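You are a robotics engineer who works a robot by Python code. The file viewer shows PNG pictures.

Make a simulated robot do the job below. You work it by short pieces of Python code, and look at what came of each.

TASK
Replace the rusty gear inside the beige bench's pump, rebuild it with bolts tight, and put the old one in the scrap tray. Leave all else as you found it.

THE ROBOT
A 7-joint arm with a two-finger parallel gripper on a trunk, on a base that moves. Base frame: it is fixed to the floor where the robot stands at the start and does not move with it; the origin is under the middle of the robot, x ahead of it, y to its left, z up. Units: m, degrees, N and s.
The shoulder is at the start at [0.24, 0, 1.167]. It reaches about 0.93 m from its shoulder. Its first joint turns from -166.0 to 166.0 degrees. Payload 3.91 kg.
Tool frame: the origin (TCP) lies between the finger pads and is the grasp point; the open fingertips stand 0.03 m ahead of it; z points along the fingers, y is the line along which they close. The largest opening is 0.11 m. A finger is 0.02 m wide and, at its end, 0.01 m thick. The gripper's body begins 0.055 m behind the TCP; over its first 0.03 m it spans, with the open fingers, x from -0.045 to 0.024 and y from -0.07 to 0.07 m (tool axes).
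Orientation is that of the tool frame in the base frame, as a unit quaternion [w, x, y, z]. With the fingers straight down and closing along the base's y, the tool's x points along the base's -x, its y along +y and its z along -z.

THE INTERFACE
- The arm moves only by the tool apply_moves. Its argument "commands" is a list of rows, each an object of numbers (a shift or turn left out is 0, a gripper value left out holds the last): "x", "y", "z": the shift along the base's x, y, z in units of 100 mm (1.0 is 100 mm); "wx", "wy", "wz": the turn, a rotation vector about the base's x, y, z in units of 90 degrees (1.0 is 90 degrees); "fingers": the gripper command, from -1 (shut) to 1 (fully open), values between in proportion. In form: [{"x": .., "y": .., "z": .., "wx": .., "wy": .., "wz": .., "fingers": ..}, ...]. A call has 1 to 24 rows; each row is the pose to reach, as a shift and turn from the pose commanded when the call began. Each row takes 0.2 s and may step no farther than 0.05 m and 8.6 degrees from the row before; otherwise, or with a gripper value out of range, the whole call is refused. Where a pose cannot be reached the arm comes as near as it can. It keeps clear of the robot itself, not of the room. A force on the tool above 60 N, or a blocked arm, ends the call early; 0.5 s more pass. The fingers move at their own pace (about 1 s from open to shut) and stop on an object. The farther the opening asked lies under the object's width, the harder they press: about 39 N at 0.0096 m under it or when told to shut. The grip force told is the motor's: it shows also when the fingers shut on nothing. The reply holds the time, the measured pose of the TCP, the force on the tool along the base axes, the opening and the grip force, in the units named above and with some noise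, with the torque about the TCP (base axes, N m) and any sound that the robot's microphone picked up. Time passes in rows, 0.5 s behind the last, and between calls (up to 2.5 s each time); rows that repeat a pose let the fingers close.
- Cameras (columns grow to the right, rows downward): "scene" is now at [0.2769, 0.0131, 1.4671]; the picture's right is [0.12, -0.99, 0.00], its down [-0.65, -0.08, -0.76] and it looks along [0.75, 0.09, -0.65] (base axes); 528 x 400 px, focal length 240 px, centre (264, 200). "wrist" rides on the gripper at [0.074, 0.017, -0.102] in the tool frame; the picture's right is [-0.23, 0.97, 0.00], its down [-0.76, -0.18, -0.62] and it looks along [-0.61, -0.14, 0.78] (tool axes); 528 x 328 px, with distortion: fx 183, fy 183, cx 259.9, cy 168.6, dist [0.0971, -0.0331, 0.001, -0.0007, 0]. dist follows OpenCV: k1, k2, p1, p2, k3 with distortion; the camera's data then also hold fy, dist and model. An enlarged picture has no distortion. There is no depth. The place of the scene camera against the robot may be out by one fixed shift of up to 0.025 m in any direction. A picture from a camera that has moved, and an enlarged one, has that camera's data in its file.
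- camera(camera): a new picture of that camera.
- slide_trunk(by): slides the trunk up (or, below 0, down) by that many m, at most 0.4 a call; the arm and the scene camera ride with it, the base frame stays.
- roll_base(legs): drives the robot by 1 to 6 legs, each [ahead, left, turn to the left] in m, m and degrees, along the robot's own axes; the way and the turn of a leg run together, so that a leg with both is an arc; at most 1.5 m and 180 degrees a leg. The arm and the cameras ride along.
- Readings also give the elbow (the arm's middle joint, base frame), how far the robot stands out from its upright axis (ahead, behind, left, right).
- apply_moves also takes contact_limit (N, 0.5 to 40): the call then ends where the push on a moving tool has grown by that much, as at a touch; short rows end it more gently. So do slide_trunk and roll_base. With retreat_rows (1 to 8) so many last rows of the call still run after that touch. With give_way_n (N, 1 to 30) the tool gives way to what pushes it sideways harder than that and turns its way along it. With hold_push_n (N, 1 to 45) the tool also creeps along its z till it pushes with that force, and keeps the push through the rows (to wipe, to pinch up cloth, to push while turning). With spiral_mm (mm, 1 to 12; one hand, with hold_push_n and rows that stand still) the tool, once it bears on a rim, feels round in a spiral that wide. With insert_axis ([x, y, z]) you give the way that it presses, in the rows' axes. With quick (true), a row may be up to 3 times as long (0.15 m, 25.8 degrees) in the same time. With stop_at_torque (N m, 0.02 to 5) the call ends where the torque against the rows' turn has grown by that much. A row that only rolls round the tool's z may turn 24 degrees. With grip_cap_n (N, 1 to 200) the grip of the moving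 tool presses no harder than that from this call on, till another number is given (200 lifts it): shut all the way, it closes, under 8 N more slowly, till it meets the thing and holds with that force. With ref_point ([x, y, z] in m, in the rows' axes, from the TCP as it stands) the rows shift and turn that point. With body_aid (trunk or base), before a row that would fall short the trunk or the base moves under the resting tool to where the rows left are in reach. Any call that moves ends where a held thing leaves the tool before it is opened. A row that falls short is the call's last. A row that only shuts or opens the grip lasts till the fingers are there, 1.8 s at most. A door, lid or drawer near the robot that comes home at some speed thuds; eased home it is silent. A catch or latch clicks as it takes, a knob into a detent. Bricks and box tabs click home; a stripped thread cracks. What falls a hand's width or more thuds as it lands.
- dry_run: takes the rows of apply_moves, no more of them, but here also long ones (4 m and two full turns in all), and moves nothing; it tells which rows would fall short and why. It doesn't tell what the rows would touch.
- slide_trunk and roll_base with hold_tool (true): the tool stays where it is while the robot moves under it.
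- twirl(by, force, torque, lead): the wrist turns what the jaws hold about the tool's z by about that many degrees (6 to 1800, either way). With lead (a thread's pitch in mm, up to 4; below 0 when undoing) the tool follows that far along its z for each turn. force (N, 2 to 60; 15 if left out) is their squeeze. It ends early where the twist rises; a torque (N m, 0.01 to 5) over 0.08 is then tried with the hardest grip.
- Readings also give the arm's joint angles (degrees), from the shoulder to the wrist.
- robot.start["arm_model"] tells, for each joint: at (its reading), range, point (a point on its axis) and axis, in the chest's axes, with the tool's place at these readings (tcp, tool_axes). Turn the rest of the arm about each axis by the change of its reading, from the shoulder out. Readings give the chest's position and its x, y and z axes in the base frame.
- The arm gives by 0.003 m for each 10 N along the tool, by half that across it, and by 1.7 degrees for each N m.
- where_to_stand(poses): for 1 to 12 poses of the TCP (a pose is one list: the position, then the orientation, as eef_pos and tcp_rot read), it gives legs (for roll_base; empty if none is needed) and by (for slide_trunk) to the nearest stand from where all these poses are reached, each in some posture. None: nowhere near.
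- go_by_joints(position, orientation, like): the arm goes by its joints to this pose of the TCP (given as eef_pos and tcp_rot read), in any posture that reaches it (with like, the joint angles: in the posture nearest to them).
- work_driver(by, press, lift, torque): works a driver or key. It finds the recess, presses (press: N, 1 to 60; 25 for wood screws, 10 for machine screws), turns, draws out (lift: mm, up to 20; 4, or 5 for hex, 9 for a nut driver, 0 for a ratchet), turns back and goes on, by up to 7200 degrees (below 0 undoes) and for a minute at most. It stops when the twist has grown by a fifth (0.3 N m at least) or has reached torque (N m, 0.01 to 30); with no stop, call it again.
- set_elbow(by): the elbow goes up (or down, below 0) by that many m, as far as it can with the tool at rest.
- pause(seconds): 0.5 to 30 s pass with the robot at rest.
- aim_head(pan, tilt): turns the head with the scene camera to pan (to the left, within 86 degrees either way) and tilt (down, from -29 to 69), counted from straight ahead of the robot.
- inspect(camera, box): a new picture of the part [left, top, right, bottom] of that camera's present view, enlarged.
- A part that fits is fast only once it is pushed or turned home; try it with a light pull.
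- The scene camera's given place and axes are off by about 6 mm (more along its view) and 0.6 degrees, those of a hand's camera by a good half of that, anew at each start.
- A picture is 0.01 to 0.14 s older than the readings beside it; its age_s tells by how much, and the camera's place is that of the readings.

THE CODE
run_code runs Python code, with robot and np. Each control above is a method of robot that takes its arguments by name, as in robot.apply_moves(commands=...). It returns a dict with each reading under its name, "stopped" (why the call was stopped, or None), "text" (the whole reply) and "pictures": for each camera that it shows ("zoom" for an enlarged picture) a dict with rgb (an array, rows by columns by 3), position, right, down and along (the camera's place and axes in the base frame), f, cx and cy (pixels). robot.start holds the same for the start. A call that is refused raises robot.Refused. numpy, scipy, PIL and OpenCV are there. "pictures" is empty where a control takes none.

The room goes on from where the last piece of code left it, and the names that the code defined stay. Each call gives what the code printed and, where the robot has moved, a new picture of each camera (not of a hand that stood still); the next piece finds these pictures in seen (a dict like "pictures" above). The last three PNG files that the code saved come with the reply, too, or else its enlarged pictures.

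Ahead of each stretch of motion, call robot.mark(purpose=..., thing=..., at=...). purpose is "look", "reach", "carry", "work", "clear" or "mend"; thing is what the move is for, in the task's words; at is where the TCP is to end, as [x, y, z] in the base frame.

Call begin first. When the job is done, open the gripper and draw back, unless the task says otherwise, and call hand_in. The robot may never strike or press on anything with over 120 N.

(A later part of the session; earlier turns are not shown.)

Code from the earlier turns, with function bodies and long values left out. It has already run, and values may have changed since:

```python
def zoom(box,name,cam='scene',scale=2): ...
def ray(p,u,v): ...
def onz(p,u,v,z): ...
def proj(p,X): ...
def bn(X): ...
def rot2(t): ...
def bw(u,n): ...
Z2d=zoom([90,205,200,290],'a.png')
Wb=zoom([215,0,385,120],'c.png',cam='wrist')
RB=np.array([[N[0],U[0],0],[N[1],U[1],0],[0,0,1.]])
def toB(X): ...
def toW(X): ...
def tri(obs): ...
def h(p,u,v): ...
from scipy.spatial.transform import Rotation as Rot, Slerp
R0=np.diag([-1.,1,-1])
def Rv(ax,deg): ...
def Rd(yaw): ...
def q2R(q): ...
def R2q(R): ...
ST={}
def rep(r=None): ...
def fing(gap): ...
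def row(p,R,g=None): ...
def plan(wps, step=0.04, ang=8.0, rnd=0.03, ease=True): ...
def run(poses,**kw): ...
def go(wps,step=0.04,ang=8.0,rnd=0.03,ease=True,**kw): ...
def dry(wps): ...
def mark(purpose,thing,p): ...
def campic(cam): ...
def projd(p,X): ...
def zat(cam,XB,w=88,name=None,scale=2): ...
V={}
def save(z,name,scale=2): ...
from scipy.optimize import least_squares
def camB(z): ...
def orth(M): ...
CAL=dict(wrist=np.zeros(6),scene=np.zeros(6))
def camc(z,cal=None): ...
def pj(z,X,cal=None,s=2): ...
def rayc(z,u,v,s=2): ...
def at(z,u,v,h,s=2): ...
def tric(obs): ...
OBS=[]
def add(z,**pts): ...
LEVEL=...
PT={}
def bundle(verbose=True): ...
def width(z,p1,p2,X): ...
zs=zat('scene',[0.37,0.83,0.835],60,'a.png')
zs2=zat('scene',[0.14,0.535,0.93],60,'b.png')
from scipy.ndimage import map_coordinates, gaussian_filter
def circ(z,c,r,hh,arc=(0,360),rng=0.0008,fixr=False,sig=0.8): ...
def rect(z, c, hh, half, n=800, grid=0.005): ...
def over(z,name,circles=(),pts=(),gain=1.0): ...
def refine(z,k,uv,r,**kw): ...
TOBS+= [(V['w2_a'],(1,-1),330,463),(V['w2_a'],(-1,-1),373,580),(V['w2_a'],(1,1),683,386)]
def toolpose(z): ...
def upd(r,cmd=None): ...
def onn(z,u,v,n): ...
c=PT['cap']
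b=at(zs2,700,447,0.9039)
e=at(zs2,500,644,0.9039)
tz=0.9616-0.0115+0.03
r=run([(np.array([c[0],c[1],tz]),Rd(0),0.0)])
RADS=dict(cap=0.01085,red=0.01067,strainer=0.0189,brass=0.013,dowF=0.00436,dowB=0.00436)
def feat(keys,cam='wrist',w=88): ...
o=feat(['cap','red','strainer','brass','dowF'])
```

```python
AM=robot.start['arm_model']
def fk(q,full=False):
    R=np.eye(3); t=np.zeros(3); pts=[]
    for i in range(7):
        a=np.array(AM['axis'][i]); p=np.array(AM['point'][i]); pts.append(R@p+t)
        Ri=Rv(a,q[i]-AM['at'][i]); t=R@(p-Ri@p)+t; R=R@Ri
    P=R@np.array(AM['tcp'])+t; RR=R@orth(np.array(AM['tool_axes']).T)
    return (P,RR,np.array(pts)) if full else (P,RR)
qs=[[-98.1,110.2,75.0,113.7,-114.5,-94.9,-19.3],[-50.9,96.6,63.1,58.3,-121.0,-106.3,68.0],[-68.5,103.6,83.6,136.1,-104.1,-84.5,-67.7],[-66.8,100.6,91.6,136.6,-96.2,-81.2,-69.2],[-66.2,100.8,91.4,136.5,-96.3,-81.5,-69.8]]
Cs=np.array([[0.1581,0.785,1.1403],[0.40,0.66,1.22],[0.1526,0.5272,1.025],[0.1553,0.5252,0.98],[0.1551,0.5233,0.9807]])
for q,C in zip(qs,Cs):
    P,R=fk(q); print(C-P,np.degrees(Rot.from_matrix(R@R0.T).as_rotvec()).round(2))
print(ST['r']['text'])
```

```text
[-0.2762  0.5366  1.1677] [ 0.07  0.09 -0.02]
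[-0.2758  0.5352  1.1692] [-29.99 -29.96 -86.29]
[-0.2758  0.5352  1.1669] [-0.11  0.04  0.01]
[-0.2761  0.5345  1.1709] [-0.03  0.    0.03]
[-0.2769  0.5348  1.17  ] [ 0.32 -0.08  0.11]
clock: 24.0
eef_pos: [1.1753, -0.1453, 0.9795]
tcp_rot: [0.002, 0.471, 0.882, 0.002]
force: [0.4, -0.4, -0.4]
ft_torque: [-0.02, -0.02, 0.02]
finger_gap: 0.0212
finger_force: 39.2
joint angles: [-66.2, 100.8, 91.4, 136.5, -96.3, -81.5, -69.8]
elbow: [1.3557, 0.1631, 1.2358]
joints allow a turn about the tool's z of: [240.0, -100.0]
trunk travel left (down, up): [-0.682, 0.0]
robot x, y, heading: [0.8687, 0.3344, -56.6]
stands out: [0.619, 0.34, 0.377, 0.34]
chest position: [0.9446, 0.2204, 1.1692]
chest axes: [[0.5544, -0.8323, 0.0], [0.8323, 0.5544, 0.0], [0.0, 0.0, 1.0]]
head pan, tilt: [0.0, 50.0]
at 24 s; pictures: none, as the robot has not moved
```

```python
import inspect as _i
OBS+= [x for x in o if x[1]!='cap']
add(V['w3_f'],FL=(901,218),FR=(168,409))
z=zat('wrist',[c[0],c[1],0.955],120) 
src='''
def bundle(verbose=True,sp=0.0006,sr=0.0017):
    names=sorted({k for _,k,_,_ in OBS})
    X0=[]
    for k in names:
        ob=[(z,u,v) for z,kk,u,v in OBS if kk==k]
        X0.append(PT[k] if k in PT else (tric(ob)[0] if len(ob)>1 else at(*ob[0],0.85)))
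    views=[]
    for z,*_ in OBS+TOBS:
        key=(z['cam'],)+tuple(np.round(z['position'],4))
        if key not in views: views.append(key)
    vi=lambda z:views.index((z['cam'],)+tuple(np.round(z['position'],4)))
    pre=[(camB(z)[0],orth(camB(z)[1]),vi(z)) for z,*_ in OBS+TOBS]
    def f(x,ret=False):
        cal=dict(wrist=x[:6],scene=x[6:12]); tip=x[12:14]; dv=x[14:14+6*len(views)].reshape(-1,6); X=x[14+6*len(views):].reshape(-1,3); res=[]; e=[]
        Rc={k:Rot.from_rotvec(c[3:]).as_matrix() for k,c in cal.items()}; Rw=Rot.from_rotvec(dv[:,3:]).as_matrix()
        for i,(z,k,u,v) in enumerate(OBS+TOBS):
            o,M,j=pre[i]; c=cal[z['cam']]; o=o+(M@c[:3] if z['cam']=='wrist' else c[:3]); M=M@Rc[z['cam']]
            if isinstance(k,str): P=X[names.index(k)]; o=o+dv[j,:3]; M=Rw[j]@M; sg=0.0001
            else:
                P=z['tcp']+z['R']@np.array([k[0]*tip[0],k[1]*z.get('gap',0.11)/2,tip[1]]); sg=0.0004 if z['cam']=='wrist' else 0.001
            y=(P-o)@M; d=np.array([y[0]/y[2]-(u/2-z['cx'])/z['f'],y[1]/y[2]-(v/2-z['cy'])/z['f']])*y[2]
            sg=np.hypot(sg,0.5*y[2]/z['f']); res+=list(d/sg); e.append(d*1000)
        for g in LEVEL:
            zz=np.array([X[names.index(k)][2] for k in g if k in names]); res+=list((zz-zz.mean())/0.0001)
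        res+=list(x[:3]/0.003)+list(x[3:6]/0.006)+list(x[6:9]/0.015)+list(x[9:12]/0.01)+[(tip[0]-0.01)/0.0005,(tip[1]-0.03)/0.0005]
        res+=list(dv[:,:3].ravel()/sp)+list(dv[:,3:].ravel()/sr)
        return e if ret else np.array(res)
    x0=np.r_[CAL['wrist'],CAL['scene'],0.01,0.03,np.zeros(6*len(views)),np.array(X0).ravel()]
    s=least_squares(f,x0,x_scale=0.001,loss='soft_l1',f_scale=2,max_nfev=20)
    x=s.x; CAL['wrist']=x[:6].copy(); CAL['scene']=x[6:12].copy()
    for k,X in zip(names,x[14+6*len(views):].reshape(-1,3)): PT[k]=X.copy()
    sd=np.sqrt(np.diag(np.linalg.pinv(s.jac.T@s.jac)))
    print('cost',s.cost,'wrist mm',x[:3]*1e3,'deg',np.degrees(x[3:6]),'sd',sd[:3]*1e3,'scene',x[6:9]*1e3,np.degrees(x[9:12]),'tip',x[12:14])
    e=f(x,True); print('worst',sorted([(round(float(np.linalg.norm(d)),2),str(o[1]),o[0]['cam']) for d,o in zip(e,OBS+TOBS)])[::-1][:8])
    for vw,d in zip(views,x[14:14+6*len(views)].reshape(-1,6)):
        DV[vw]=d
        if verbose: print(vw[0],(d[:3]*1e3).round(2),np.degrees(d[3:]).round(2))
'''
DV={}
exec(src)
add(z,BL=(841,285),BR=(95,448))
bundle()
for k in ('cap','FL','FR','BL','BR','dowF','dowB','big'): print(k,PT[k])
def upd(r,cmd=None):
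    ST['r']=r; z=campic('wrist'); pc,Rc=toolpose(z); pr=toB(r['eef_pos']); Rr=RB.T@q2R(r['tcp_rot'])
    ST['p']=(pc+pr)/2; ST['R']=orth(Rc+Rr); ST['cmd']=cmd
    if cmd is None: ST['cp'],ST['cR']=ST['p'].copy(),ST['R'].copy()
    else:
        e=ST['p']-cmd[0]; w=Rot.from_matrix(ST['R']@cmd[1].T).as_rotvec(); K=ST.get('K',0.25)
        ST['cp']=cmd[0]+K*e; ST['cR']=Rot.from_rotvec(K*w).as_matrix()@cmd[1]
        print('   track err mm',(e*1e3).round(1),'deg',np.degrees(w).round(2))
ST['cp']=np.array([0.1538,0.5252,0.980]); ST['cR']=Rv([1,0,0],0.1)@Rd(0.03)
CAPG=ST['cp'].copy()
mark('work','yellow cap on the pump shaft',CAPG+[0,0,0.03])
r=go([(CAPG+[0,0,0.03],ST['cR'])],step=0.004,contact_limit=25)
z=zat('wrist',[c[0],c[1],0.965],140,'a.png')
```

```text
cost 43.3723207121279 wrist mm [ 1.9457  1.6674 -2.8821] deg [ 0.0195 -0.1817 -0.0892] sd [0.3858 0.4776 0.5787] scene [  5.5187  -1.3953 -16.7799] [-0.2584 -0.1025 -0.2114] tip [0.0097 0.0299]
worst [(1.34, '(-1, -1)', 'scene'), (0.96, '(1, 1)', 'wrist'), (0.77, '(-1, -1)', 'wrist'), (0.71, 'BL', 'wrist'), (0.69, 'BR', 'wrist'), (0.68, 'FL', 'wrist'), (0.65, 'FR', 'wrist'), (0.62, '(1, 1)', 'scene')]
scene [-0.01 -0.3  -0.42] [-0.08  0.11 -0.03]
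wrist [-0.31 -0.09  0.1 ] [-0.04 -0.09 -0.02]
wrist [ 0.33  0.35 -0.13] [ 0.04 -0.03  0.03]
scene [-0.17  0.02 -0.19] [ 0.02  0.07 -0.03]
wrist [ 0.02  0.04 -0.07] [ 0.1   0.04 -0.01]
wrist [ 0.13 -0.01  0.82] [-0.09  0.01 -0.02]
scene [-0. -0. -0.] [0. 0. 0.]
cap [0.1529 0.526  0.961 ]
FL [0.1216 0.559  0.911 ]
FR [0.1229 0.4612 0.9109]
BL [0.1833 0.5598 0.911 ]
BR [0.1851 0.4618 0.9109]
dowF [0.1207 0.4921 0.9034]
dowB [0.186  0.5289 0.9034]
big [0.1632 0.7763 0.8402]
   track err mm [ 0.3 -1.1  0.5] deg [ 0.17 -0.11  0.07]
t 26.1 p [0.1541 0.5241 1.0105] yaw 0.1 zaxis [ 0.002  0.005 -1.   ] F [ 0.4 -0.6 -0.1] T [ 0.01 -0.01  0.01] gap 0.0212 39.1
   q [-66.7, 102.3, 86.5, 135.9, -101.0, -83.9, -69.2] elbow [-0.007  0.848  1.25 ] trunk [-0.682, 0.0] stopped: None
   >> joints allow a turn about the tool's z of: [240.0, -110.0]
   >> heard: pop
at 26 s; pictures: scene, wrist, a.png
```

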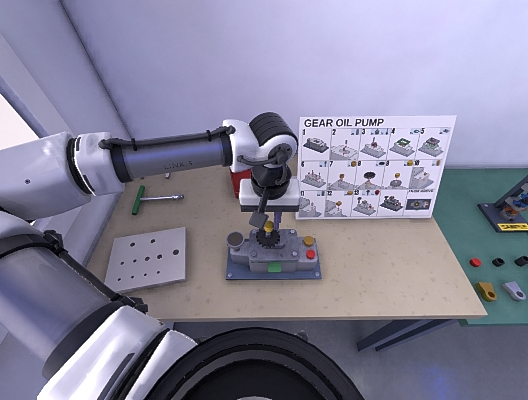

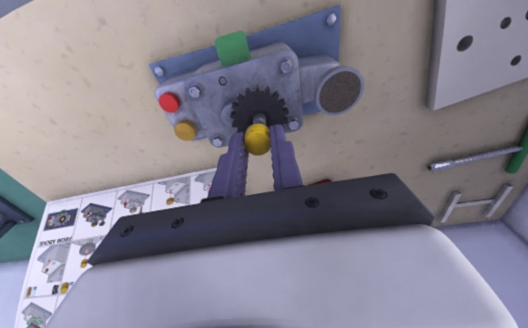

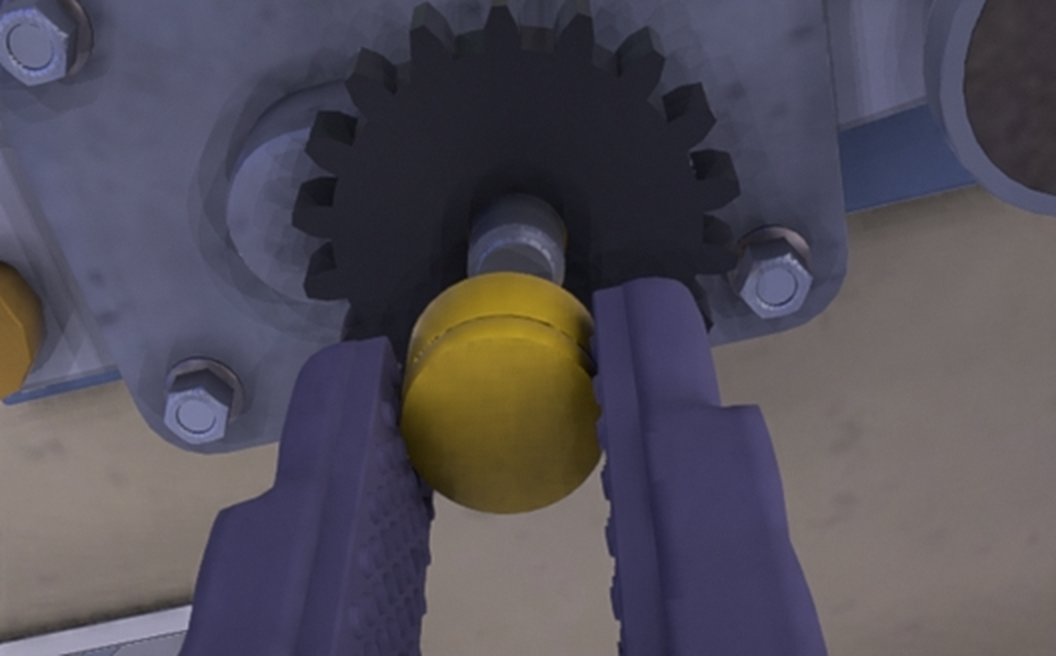

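```python
V['w4_a']=z
print('table',onn(Z2d,925,617,PT['cFR'][0]), 'base plate',at(V['s_pump'],60,742,0.83),onn(V['s_pump'],62,753,at(V['s_pump'],60,742,0.83)[0]))
capP=np.array([0.07,0.30])
mark('carry','yellow cap',[*capP,0.8555])
r=go([([0.15,0.50,1.02],Rd(0)),([capP[0]+0.005,capP[1]+0.02,0.97],),([*capP,0.868],)],rnd=0.05)
r=go([([*capP,0.848],)],step=0.003,contact_limit=3)
```

```text
table [0.0905 0.7356 0.8241] base plate [0.0932 0.634  0.83  ] [0.0932 0.6343 0.823 ]
   track err mm [-0.1 -1.  -0.9] deg [0.08 0.04 0.17]
t 28.5 p [0.0699 0.299  0.8671] yaw 0.2 zaxis [-0.001  0.001 -1.   ] F [ 0.9 -0.3 -1.2] T [ 0.01 -0.03 -0.01] gap 0.0212 39.2
   q [-19.4, 95.8, 109.4, 132.1, -81.3, -71.8, -113.4] elbow [0.17  0.625 1.193] trunk [-0.682, 0.0] stopped: None
   >> joints allow a turn about the tool's z of: [280.0, -60.0]
t 30.5 p [0.0703 0.2979 0.8534] yaw 0.2 zaxis [-0.001  0.001 -1.   ] F [0.  0.7 1.4] T [0.03 0.01 0.  ] gap 0.0212 39.0
   q [-19.1, 94.3, 111.3, 131.4, -79.0, -71.3, -113.6] elbow [0.173 0.625 1.18 ] trunk [-0.681, 0.002] stopped: stopped in row 8: the force on the tool changed by as much as was asked; the commanded pose now lies on the row's line, as far along as the tool got
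   >> joints allow a turn about the tool's z of: [280.0, -60.0]
   >> stopped in row 8: the force on the tool changed by as much as was asked; the commanded pose now lies on the row's line, as far along as the tool got
at 31 s; pictures: scene, wrist
```

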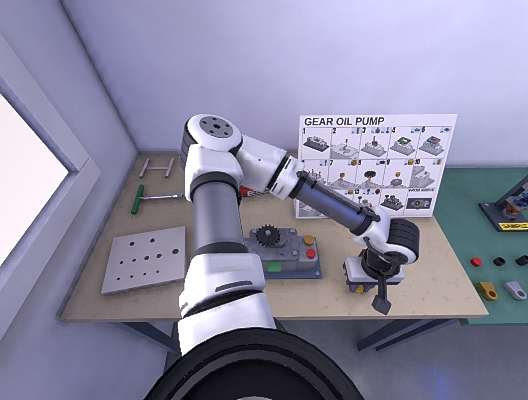

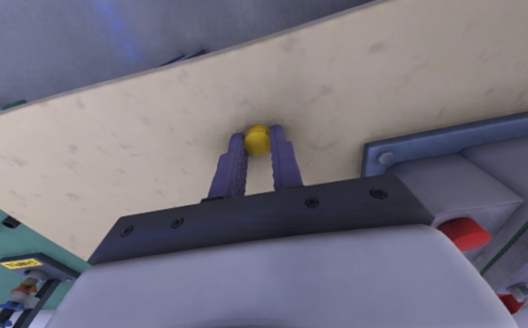

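```python
def run(poses,**kw):
    for i in range(0,len(poses),24):
        ch=poses[i:i+24]; p0=ST['cp'].copy(); R00=ST['cR'].copy()
        r=robot.apply_moves(commands=[row(*c) for c in ch],**kw)
        soft=any(k in kw for k in ('hold_push_n','give_way_n'))
        short='short' in r['text']
        if not r['stopped'] and not soft and not short: upd(r,ch[-1])
        elif r['stopped'] and "row's line" in r['stopped'] and not soft and 'retreat_rows' not in kw and np.linalg.norm(ch[-1][0]-p0)>1e-4 and Rot.from_matrix(ch[-1][1]@R00.T).magnitude()<0.02:
            upd(r); d=ch[-1][0]-p0; d/=np.linalg.norm(d); ST['cp']=p0+d*((ST['p']-p0)@d); ST['cR']=ch[-1][1].copy()
        else: upd(r)
        if r['stopped'] or short: break
    rep(); return r
def rep(r=None):
    r=r or ST['r']
    R=ST['R']; yaw=np.degrees(np.arctan2(-R[0,1],R[1,1]))
    print('t',r['clock'],'p',ST['p'],'cp',ST['cp'],'yaw %.1f'%yaw,'z',R[:,2].round(3),'F',(np.array(r['force'])@RB).round(1),'T',(np.array(r['ft_torque'])@RB).round(2),'gap',r['finger_gap'],r['finger_force'])
    print('   q',r['joint angles'],'elbow',toB(r['elbow']).round(3),'trunk',r['trunk travel left (down, up)'])
    known=('clock','eef_pos','tcp_rot','force:','ft_torque','finger_','joint angles','elbow','trunk travel','robot x','stands out','chest','head pan','joints allow')
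    for l in r['text'].split('\n'):
        if l.strip() and not l.startswith(known): print('   >>',l)
def grip(g,**kw): return run([(ST['cp'].copy(),ST['cR'].copy(),g)],**kw)
ST['cp']=np.array([0.07,0.2992,0.8537]); ST['cR']=Rd(0.05)
PL={'cap':(ST['cp'].copy(),ST['cR'].copy())}
V['cap_set']=zat('wrist',ST['cp']-[0,0,0.025],100)
mark('clear','yellow cap',[*capP,0.93])
r=grip(0.04)
c=np.array([0.153,0.5255])
mark('reach','black sprocket',[*c,0.9695])
r=go([([*capP,0.96],None,0.045),([0.11,0.40,1.025],Rd(5),0.072),([*c,1.025],Rd(11),0.072),([*c,0.995],)],rnd=0.04)
V['w5_a']=zat('wrist',[*c,0.948],170,'a.png')
```

```text
track err mm [ 1.5 -1.1 -0.8] deg [0.05 0.09 0.16]
t 31.9 p [0.0715 0.2981 0.8529] cp [0.0704 0.2989 0.8535] yaw 0.2 z [-0.002  0.001 -1.   ] F [ 0.2 -0.9  0.4] T [0.05 0.04 0.01] gap 0.04 0.0
   q [-19.0, 94.3, 111.2, 131.2, -79.1, -71.3, -113.4] elbow [0.173 0.625 1.18 ] trunk [-0.681, 0.002]
   >> mean force: [0.02, 0.09, 0.08]
   track err mm [ 0.7  1.3 -0.6] deg [ 0.12  0.03 -0.33]
t 34.6 p [0.1537 0.5268 0.9944] cp [0.1532 0.5258 0.9948] yaw 10.7 z [-0.     0.002 -1.   ] F [-0.2  0.5  0.1] T [-0.02 -0.01 -0.03] gap 0.0718 0.0
   q [-66.9, 100.0, 88.3, 136.4, -98.1, -84.2, -80.0] elbow [-0.005  0.85   1.232] trunk [-0.681, 0.002]
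at 35 s; pictures: scene, wrist, a.png
```

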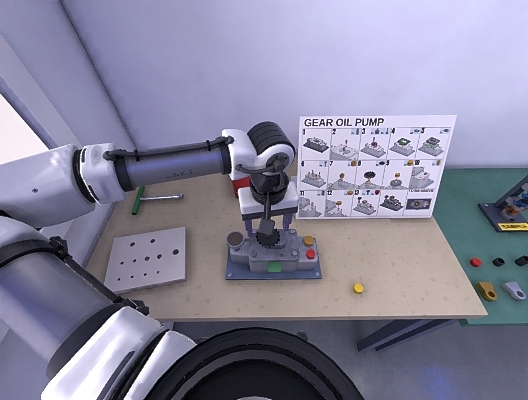

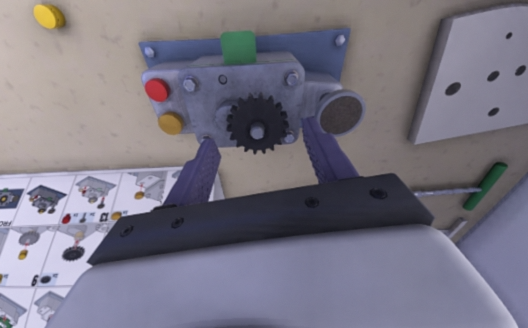

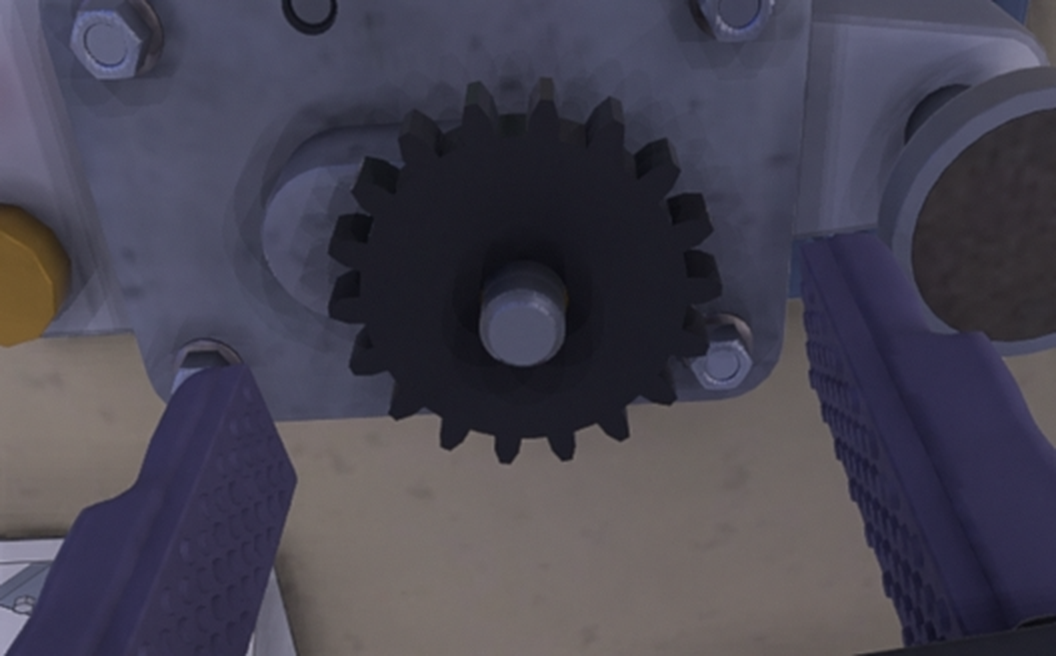

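```python
r=go([([*c,0.970],Rd(11))],step=0.02)
r=grip(0.0)
GR={'cap':(CAPG.copy(),Rd(0)),'spr':(ST['cp'].copy(),ST['cR'].copy())}
V['spr_on']=zat('wrist',[*c,0.948],170,'a.png')
sprP=np.array([0.15,0.28])
mark('carry','black sprocket',[*sprP,0.854])
r=go([(ST['cp']+[0,0,0.028],)],step=0.005,contact_limit=15)
V['spr_up']=zat('wrist',[*c,0.96],170,'b.png')
```

```text
track err mm [ 0.3 -0.8 -0.7] deg [ 0.12  0.11 -0.3 ]
t 35.5 p [0.1533 0.5247 0.9693] cp [0.1531 0.5253 0.9698] yaw 10.7 z [-0.002  0.002 -1.   ] F [ 0.4 -0.1 -0.3] T [ 0.03 -0.01 -0.01] gap 0.0718 0.1
   q [-66.2, 99.7, 91.8, 136.7, -95.4, -82.0, -80.8] elbow [-0.001  0.848  1.218] trunk [-0.681, 0.002]
   track err mm [ 0.1  0.6 -0.7] deg [0.19 0.   0.05]
t 36.7 p [0.1532 0.5259 0.9691] cp [0.1531 0.5255 0.9696] yaw 11.0 z [-0.001  0.004 -1.   ] F [-0.4  1.1  0.2] T [ 0.01 -0.01 -0.01] gap 0.0554 39.1
   q [-66.2, 99.6, 91.8, 136.7, -95.3, -82.0, -81.1] elbow [-0.001  0.848  1.218] trunk [-0.681, 0.002]
   >> mean force: [0.35, 0.44, 0.06]
   track err mm [ 0.6 -0.   0. ] deg [ 0.18 -0.01  0.05]
t 38.5 p [0.1537 0.5254 0.9977] cp [0.1533 0.5254 0.9977] yaw 11.0 z [-0.     0.004 -1.   ] F [ 0.2 -0.4 -1.5] T [ 0.01  0.01 -0.01] gap 0.0554 38.5
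   q [-66.9, 101.1, 87.0, 136.3, -99.8, -84.3, -80.3] elbow [-0.003  0.845  1.234] trunk [-0.681, 0.002]
at 39 s; pictures: scene, wrist, a.png, b.png
```

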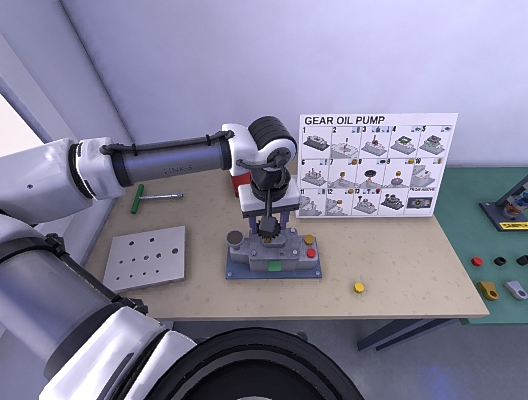

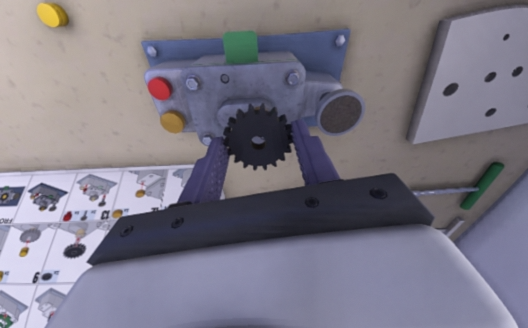

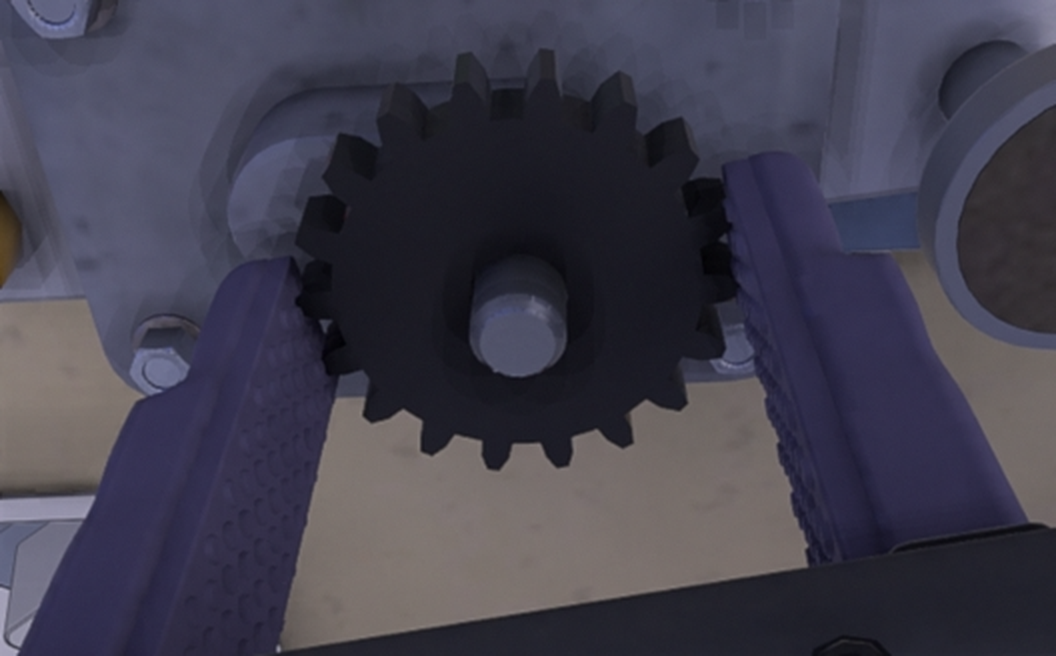

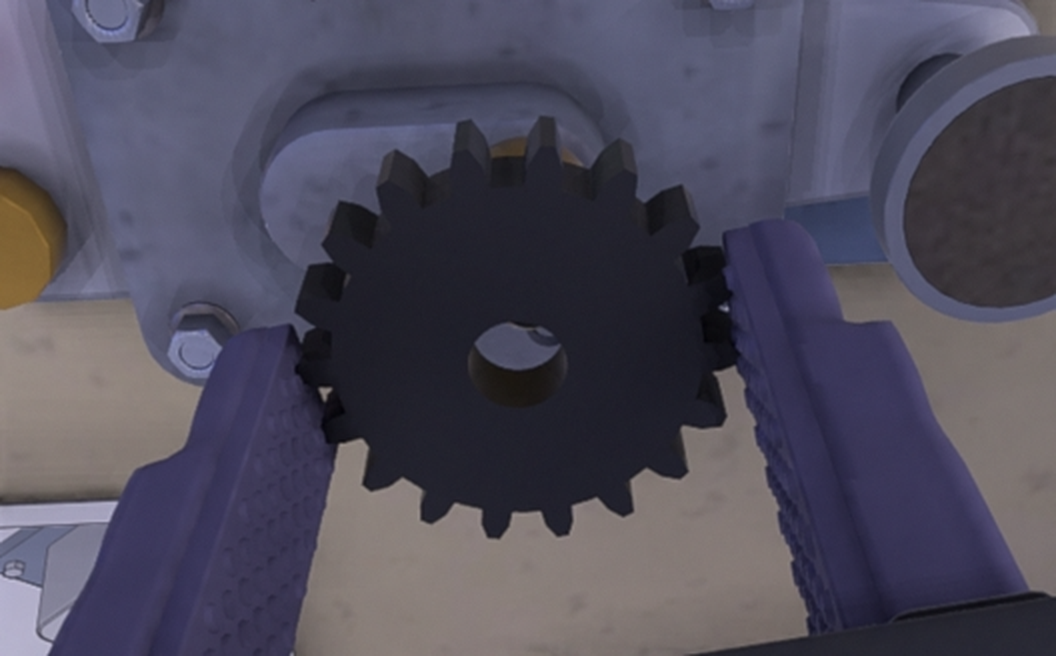

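```python
r=go([([0.152,0.49,1.005],Rd(11)),([sprP[0],sprP[1]+0.02,0.97],),([*sprP,0.861],)],rnd=0.05)
r=go([([*sprP,0.848],)],step=0.003,contact_limit=3)
PL['spr']=(ST['cp'].copy(),ST['cR'].copy())
mark('clear','black sprocket',[*sprP,0.93])
r=grip(0.072)
V['spr_set']=zat('wrist',ST['cp']-[0,0,0.025],170)
mark('reach','bronze spacer',[*c,0.9545])
r=go([([*sprP,0.96],None,0.072),([0.15,0.40,1.02],Rd(5),0.04),([*c,1.02],Rd(0),0.04),([*c,0.985],)],rnd=0.04)
V['w6_a']=zat('wrist',[*c,0.93],170,'a.png')
```

```text
track err mm [ 0.8  0.1 -0.3] deg [-0.15  0.02  0.12]
t 40.9 p [0.1508 0.2801 0.8607] cp [0.1502 0.28   0.8609] yaw 11.1 z [-0.    -0.003 -1.   ] F [-0.5 -0.6 -1.2] T [0.01 0.04 0.01] gap 0.0554 38.6
   q [-20.0, 92.4, 106.9, 118.7, -83.9, -73.8, -110.4] elbow [0.173 0.629 1.171] trunk [-0.681, 0.002]
t 42.5 p [0.15   0.2804 0.8533] cp [0.1501 0.28   0.8533] yaw 11.1 z [-0.002 -0.002 -1.   ] F [-0.8  0.3 -0.4] T [0.02 0.02 0.  ] gap 0.0554 38.5
   q [-19.7, 91.7, 107.6, 118.4, -83.0, -73.6, -110.6] elbow [0.172 0.624 1.162] trunk [-0.678, 0.004]
   >> stopped in row 5: the force on the tool changed by as much as was asked; the commanded pose now lies on the row's line, as far along as the tool got
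   track err mm [-0.   0.4  0. ] deg [-0.05  0.09  0.12]
t 43.2 p [0.1501 0.2804 0.8533] cp [0.1501 0.2801 0.8533] yaw 11.2 z [-0.002 -0.002 -1.   ] F [-0.4 -0.4 -0.2] T [0.01 0.   0.02] gap 0.0725 0.0
   q [-19.7, 91.7, 107.6, 118.4, -83.0, -73.6, -110.7] elbow [0.172 0.624 1.162] trunk [-0.678, 0.004]
   >> mean force: [0.28, -0.18, 0.17]
   track err mm [-1.9  0.  -0.6] deg [-0.23 -0.09  0.25]
t 45.9 p [0.1511 0.5255 0.9844] cp [0.1525 0.5255 0.9849] yaw 0.3 z [ 0.002 -0.004 -1.   ] F [ 0.4  0.4 -0.3] T [-0.02 -0.02  0.02] gap 0.0406 0.1
   q [-67.0, 97.0, 88.2, 136.9, -96.1, -85.8, -70.1] elbow [-0.005  0.852  1.211] trunk [-0.678, 0.004]
at 46 s; pictures: scene, wrist, a.png
```

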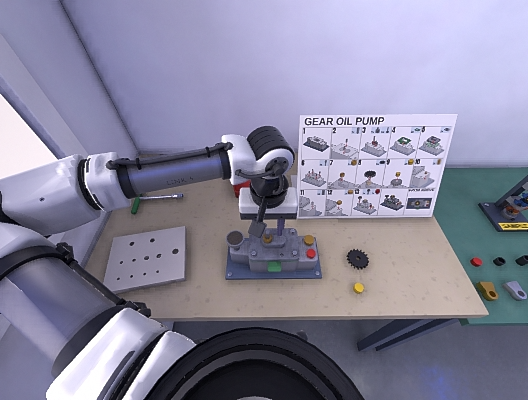

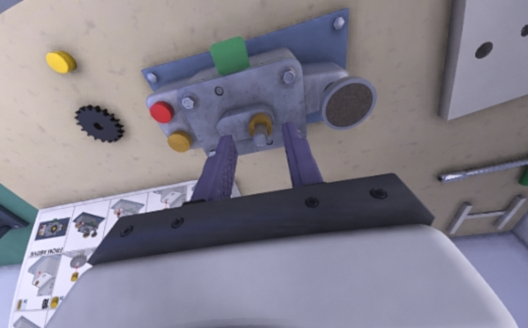

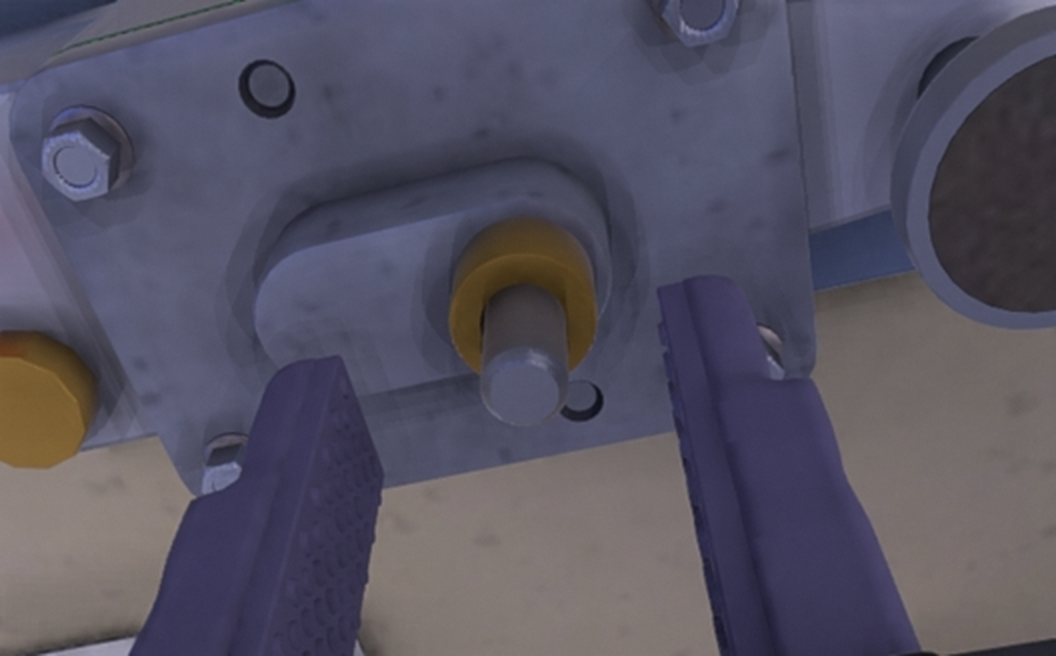

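```python
z=V['w6_a']
print(circ(z,at(z,523,315,0.938),0.0105,0.938,arc=(110,250),rng=0.0012), circ(z,at(z,523,395,0.957),0.0047,0.957,rng=0.001))
print('dowF',at(z,267,88,PT['dowF'][2])-PT['dowF'])
r=go([([*c,0.9545],Rd(0))],step=0.02)
r=grip(0.0)
GR['spc']=(ST['cp'].copy(),ST['cR'].copy())
V['spc_on']=zat('wrist',[*c,0.938],140,'a.png')
spcP=np.array([0.07,0.235])
mark('carry','bronze spacer',[*spcP,0.855])
r=go([(ST['cp']+[0,0,0.043],)],step=0.005,contact_limit=15)
V['spc_up']=zat('wrist',[*c,0.96],140,'b.png')
```

```text
(array([0.1501, 0.5267, 0.938 ]), np.float64(0.010370674906013693), 4.60201403937598e-05) (array([0.1509, 0.5266, 0.957 ]), np.float64(0.00492977027602942), 6.719016255583268e-05)
dowF [-0.0012  0.0009  0.    ]
   track err mm [ 0.9 -2.1  0.2] deg [-0.21 -0.03 -0.22]
t 47.0 p [0.1539 0.5234 0.9547] cp [0.1532 0.525  0.9546] yaw -0.2 z [ 0.001 -0.004 -1.   ] F [-0.6  0.  -0.1] T [0.01 0.01 0.03] gap 0.0406 0.1
   q [-66.2, 94.8, 93.0, 136.7, -91.2, -84.2, -70.3] elbow [-0.002  0.851  1.194] trunk [-0.678, 0.004]
   track err mm [-0.3 -0.4 -0.3] deg [ 0.06  0.03 -0.08]
t 48.1 p [0.1529 0.5246 0.9543] cp [0.1531 0.5249 0.9545] yaw -0.1 z [-0.  0. -1.] F [-0.5  3.4 -0.6] T [0.07 0.01 0.01] gap 0.0208 39.0
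   q [-66.1, 94.9, 93.1, 136.7, -91.1, -84.4, -70.4] elbow [-0.002  0.851  1.194] trunk [-0.678, 0.004]
   >> mean force: [1.14, 0.87, 0.21]
   track err mm [ 0.2 -0.   0.7] deg [-0.02 -0.01 -0.15]
t 50.5 p [0.1534 0.5249 0.9982] cp [0.1532 0.5249 0.9977] yaw -0.2 z [ 0.    -0.001 -1.   ] F [-0.2 -0.3 -0.2] T [-0.01  0.03  0.01] gap 0.0208 39.2
   q [-66.9, 98.2, 85.7, 136.4, -98.8, -87.0, -69.6] elbow [-0.005  0.852  1.214] trunk [-0.678, 0.004]
at 51 s; pictures: scene, wrist, a.png, b.png
```

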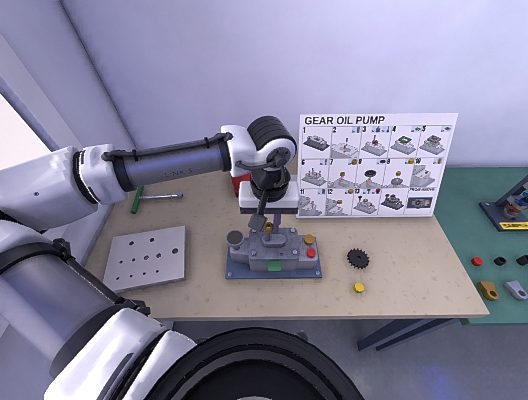

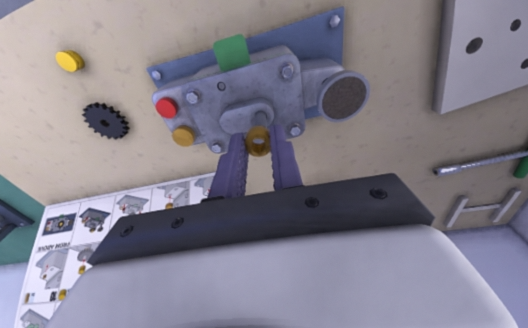

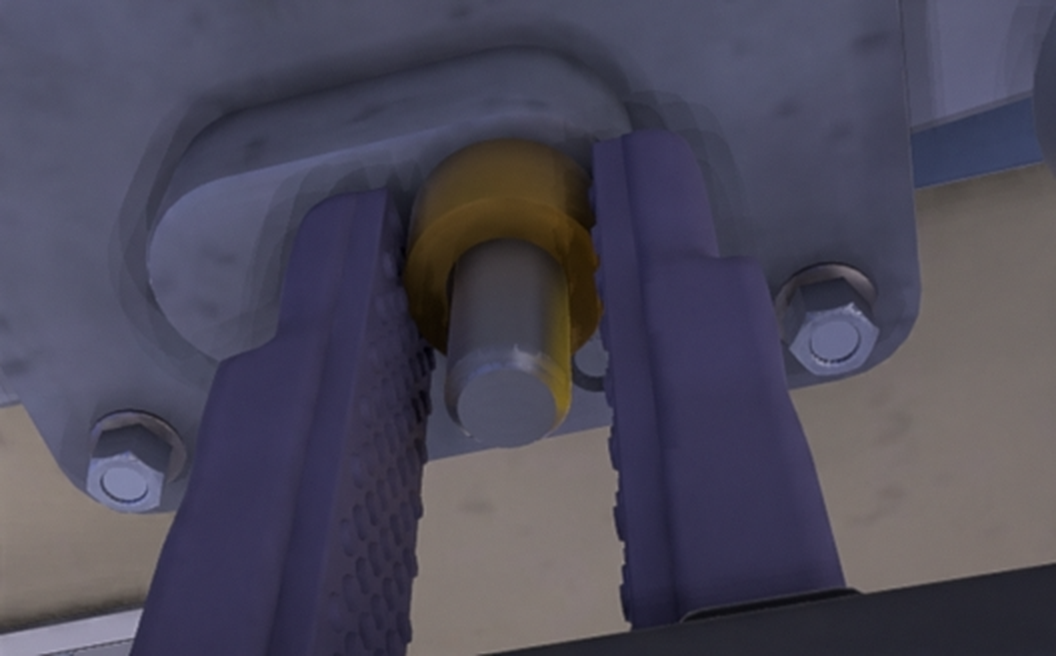

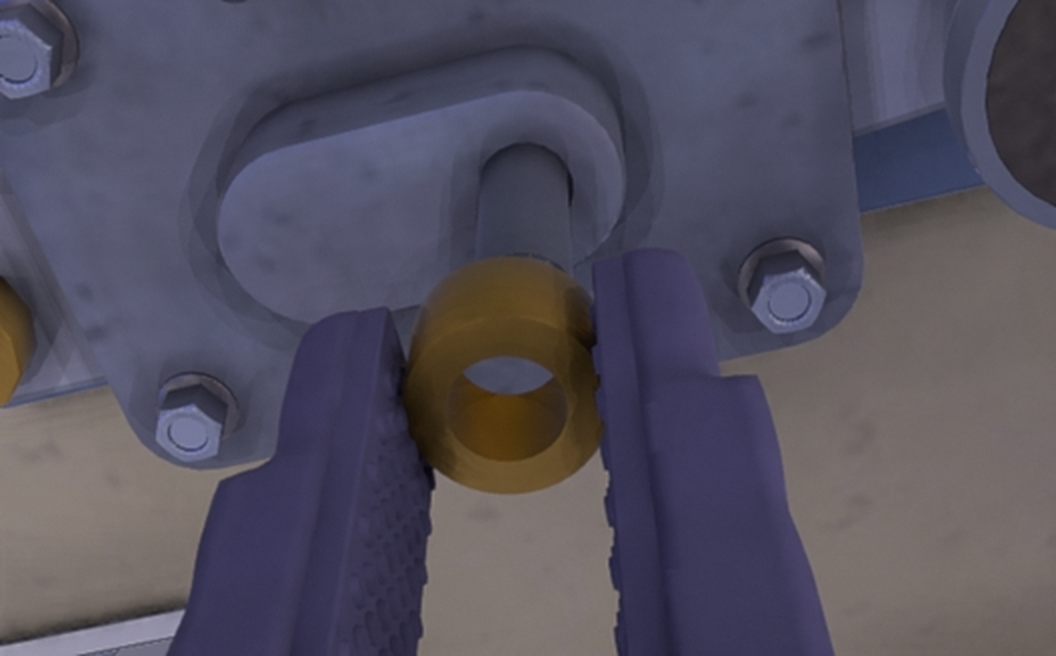

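```python
zb=zat('wrist',PT['big'],88,'a.png')
for z in (zb,Wb,Z2d,V['s_plate'],V['w0_plate']):
    c0,r0,e=circ(z,PT['big'],0.0082,PT['big'][2],rng=0.003); print(circ(z,c0,r0,PT['big'][2],rng=0.0008))
for k,r0 in dict(m4=0.0064,m3=0.0064,m2=0.0045,g1=0.0064,s4=0.0035).items():
    print(k,circ(V['s_plate'],PT[k],r0,PT['big'][2],rng=0.0015))
r=go([([0.15,0.49,1.005],Rd(0)),([spcP[0]+0.005,spcP[1]+0.02,0.97],),([*spcP,0.862],)],rnd=0.05)
r=go([([*spcP,0.848],)],step=0.003,contact_limit=3)
PL['spc']=(ST['cp'].copy(),ST['cR'].copy())
mark('clear','bronze spacer',[*spcP,0.93])
r=grip(0.04)
V['spc_set']=zat('wrist',ST['cp']-[0,0,0.025],120)
save(V['s_plate'],'b.png')
print('table left edge',at(V['s_fing0'],480,465,0.823),at(V['s_fing0'],330,760,0.823),'back edge',at(V['s_fing0'],900,121,0.823))
```

```text
(array([0.1648, 0.7743, 0.8402]), np.float64(0.008395626090336632), 1.9547033412516627e-05)
(array([0.1631, 0.7766, 0.8402]), np.float64(0.008309005731238387), 2.36967493383331e-05)
(array([0.1642, 0.7764, 0.8402]), np.float64(0.008410275215412289), 2.4380400428704142e-05)
(array([0.1642, 0.7763, 0.8402]), np.float64(0.008404498486912434), 2.6891615287992845e-05)
(array([0.1631, 0.7766, 0.8402]), np.float64(0.008337653071443397), 2.1699321034697683e-05)
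m4 (array([0.1507, 0.8172, 0.8402]), np.float64(0.00642280662338491), 4.574596343473485e-05)
m3 (array([0.1444, 0.8483, 0.8402]), np.float64(0.006436238311138189), 3.420810351960301e-05)
m2 (array([0.138 , 0.8794, 0.8402]), np.float64(0.0043410743119122325), 4.097753330286245e-05)
g1 (array([0.1871, 0.9025, 0.8402]), np.float64(0.006393593398650871), 3.733813168231399e-05)
s4 (array([0.1068, 0.8083, 0.8402]), np.float64(0.003555024110112021), 3.761149473842945e-05)
   track err mm [0.5 1.4 1. ] deg [-0.01 -0.06 -0.2 ]
t 53.1 p [0.0705 0.2364 0.863 ] cp [0.0701 0.2353 0.8622] yaw -0.2 z [ 0.001 -0.    -1.   ] F [ 0.2 -0.5 -0.6] T [-0.02  0.    0.02] gap 0.0208 39.4
   q [-10.2, 91.7, 106.1, 124.1, -82.2, -75.7, -114.5] elbow [0.183 0.566 1.163] trunk [-0.678, 0.004]
t 54.8 p [0.0686 0.2364 0.8523] cp [0.07   0.2351 0.8523] yaw -0.2 z [ 0.001 -0.001 -1.   ] F [-0.   0.5 -0.8] T [-0.02 -0.02  0.  ] gap 0.0208 39.0
   q [-9.7, 91.2, 107.6, 123.5, -81.0, -74.7, -114.7] elbow [0.182 0.564 1.156] trunk [-0.676, 0.007]
   >> stopped in row 6: the force on the tool changed by as much as was asked; the commanded pose now lies on the row's line, as far along as the tool got
   track err mm [-1.4  1.3 -0. ] deg [-0.06 -0.01 -0.16]
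t 55.6 p [0.0686 0.2364 0.8523] cp [0.0697 0.2354 0.8523] yaw -0.2 z [ 0.    -0.001 -1.   ] F [-0.3 -0.1  0.1] T [ 0.02 -0.01  0.03] gap 0.0398 0.1
   q [-9.7, 91.2, 107.6, 123.5, -81.0, -74.7, -114.7] elbow [0.181 0.565 1.16 ] trunk [-0.676, 0.007]
   >> mean force: [-0.03, 0.08, 0.64]
table left edge [0.4039 1.0144 0.823 ] [0.2768 1.0149 0.823 ] back edge [0.5929 0.9137 0.823 ]
at 56 s; pictures: scene, wrist, a.png, b.png
```

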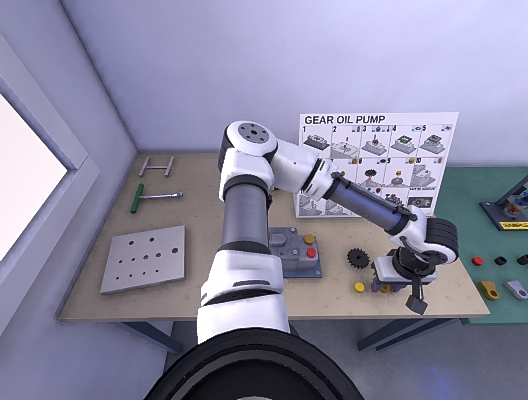

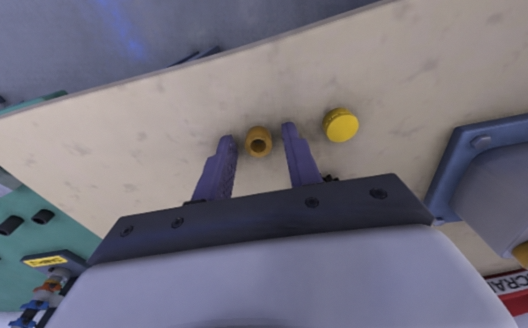

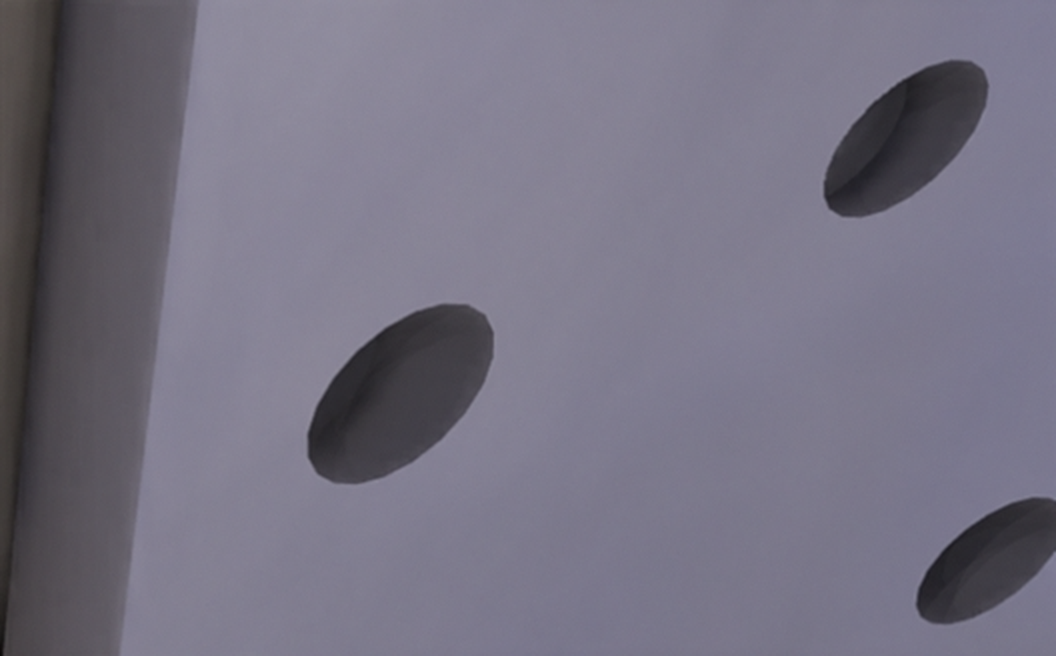

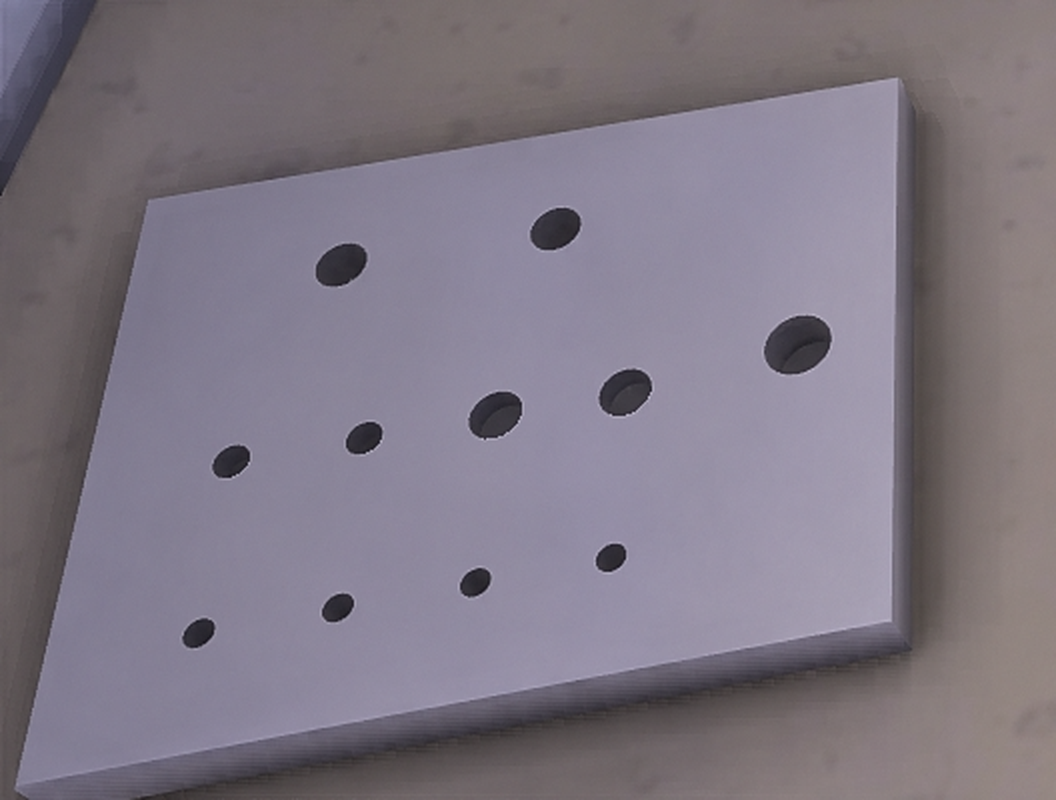

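```python
def prof(z,X,axis,half=0.012,L=0.004):
    o,M=camc(z); X=np.array(X); axis=np.array(axis)/np.linalg.norm(axis); d=X-o; e=np.cross(d,axis); e/=np.linalg.norm(e)
    s=np.linspace(-half,half,121); t=np.linspace(-L,L,9)
    uv=pj(z,X+s[:,None,None]*e+t[None,:,None]*axis,s=1)-0.5
    pr=np.stack([map_coordinates(z['rgb'][...,k].astype(float),[uv[...,1],uv[...,0]],order=3,mode='nearest') for k in range(3)],-1).mean(1)
    return s,pr
import matplotlib; matplotlib.use('Agg'); import matplotlib.pyplot as plt
fig,ax=plt.subplots(2,1,figsize=(10,7))
for a_,z in zip(ax,(zs,V['w0_f1'])):
    s,pr=prof(z,[0.369,0.815,0.8315],[0.105,-0.994,0],half=0.014); a_.plot(s*1e3,pr); a_.grid(); a_.set_xticks(np.arange(-14,15))
plt.savefig('a.png')
LIM=np.array(AM['range'])
AX=np.array(AM['axis']); AX/=np.linalg.norm(AX,axis=1)[:,None]; APT=np.array(AM['point']); TA=orth(np.array(AM['tool_axes']).T)
def rod(a,t):
    K=np.array([[0,-a[2],a[1]],[a[2],0,-a[0]],[-a[1],a[0],0]]); return np.eye(3)+np.sin(t)*K+(1-np.cos(t))*K@K
def fkj(q,ch):
    R=np.eye(3); t=np.array(ch,float); pts=[]; axs=[]
    for i in range(7):
        pts.append(R@APT[i]+t); axs.append(R@AX[i]); Ri=rod(AX[i],np.radians(q[i]-AM['at'][i])); t=R@(APT[i]-Ri@APT[i])+t; R=R@Ri
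    P=R@np.array(AM['tcp'])+t; pts=np.array(pts); axs=np.array(axs)
    return P,R@TA,pts,np.r_[np.cross(axs,P-pts).T,axs.T]
def chest(): return np.array([-0.2762,0.5352,1.169-ST['r']['trunk travel left (down, up)'][1]])+ST.get('bshift',0)
def ikstep(q,p,R,ch,it=20):
    q=np.array(q,float)
    for _ in range(it):
        P,RR,pts,J=fkj(q,ch); e=np.r_[p-P,Rot.from_matrix(R@RR.T).as_rotvec()]
        if np.linalg.norm(e)<1e-5: break
        m=np.minimum(q-LIM[:,0],LIM[:,1]-q); W=np.diag(np.clip(m/15,0.02,1))
        dq=W@J.T@np.linalg.solve(J@W@J.T+1e-5*np.eye(6),e); dq*=min(1,0.2/np.abs(dq).max())
        q=np.clip(q+np.degrees(dq),LIM[:,0],LIM[:,1])
    return q,np.linalg.norm(e),pts
def emul(wps,q=None,show=True,every=4):
    q=np.array(ST['r']['joint angles'] if q is None else q,float); ps=plan(wps); out=[]
    for i,(p,R,g) in enumerate(ps):
        q,e,pts=ikstep(q,p,R,chest()); out.append((q,e,pts))
        if show and (i%every==0 or i==len(ps)-1): print(i,q.round(),round(e,4),'elbow',pts[3].round(2),'wrist',pts[5].round(2))
    return out
Rw=Rd(-84.0); gp=np.array([0.3597,0.902,0.854])
o_=emul([([*spcP,0.96],),([0.16,0.45,1.06],),([0.33,0.85,1.0],Rw),(gp,)])
dry([([0.16,0.45,1.06],Rd(0)),([0.33,0.85,1.0],Rw),(gp,Rw)])
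```

```text
Traceback (most recent call last):
  File "code36", line 8, in <module>
    import matplotlib; matplotlib.use('Agg'); import matplotlib.pyplot as plt
    ^^^^^^^^^^^^^^^^^
ModuleNotFoundError: No module named 'matplotlib'
at 56 s; pictures: none, as the robot has not moved
```

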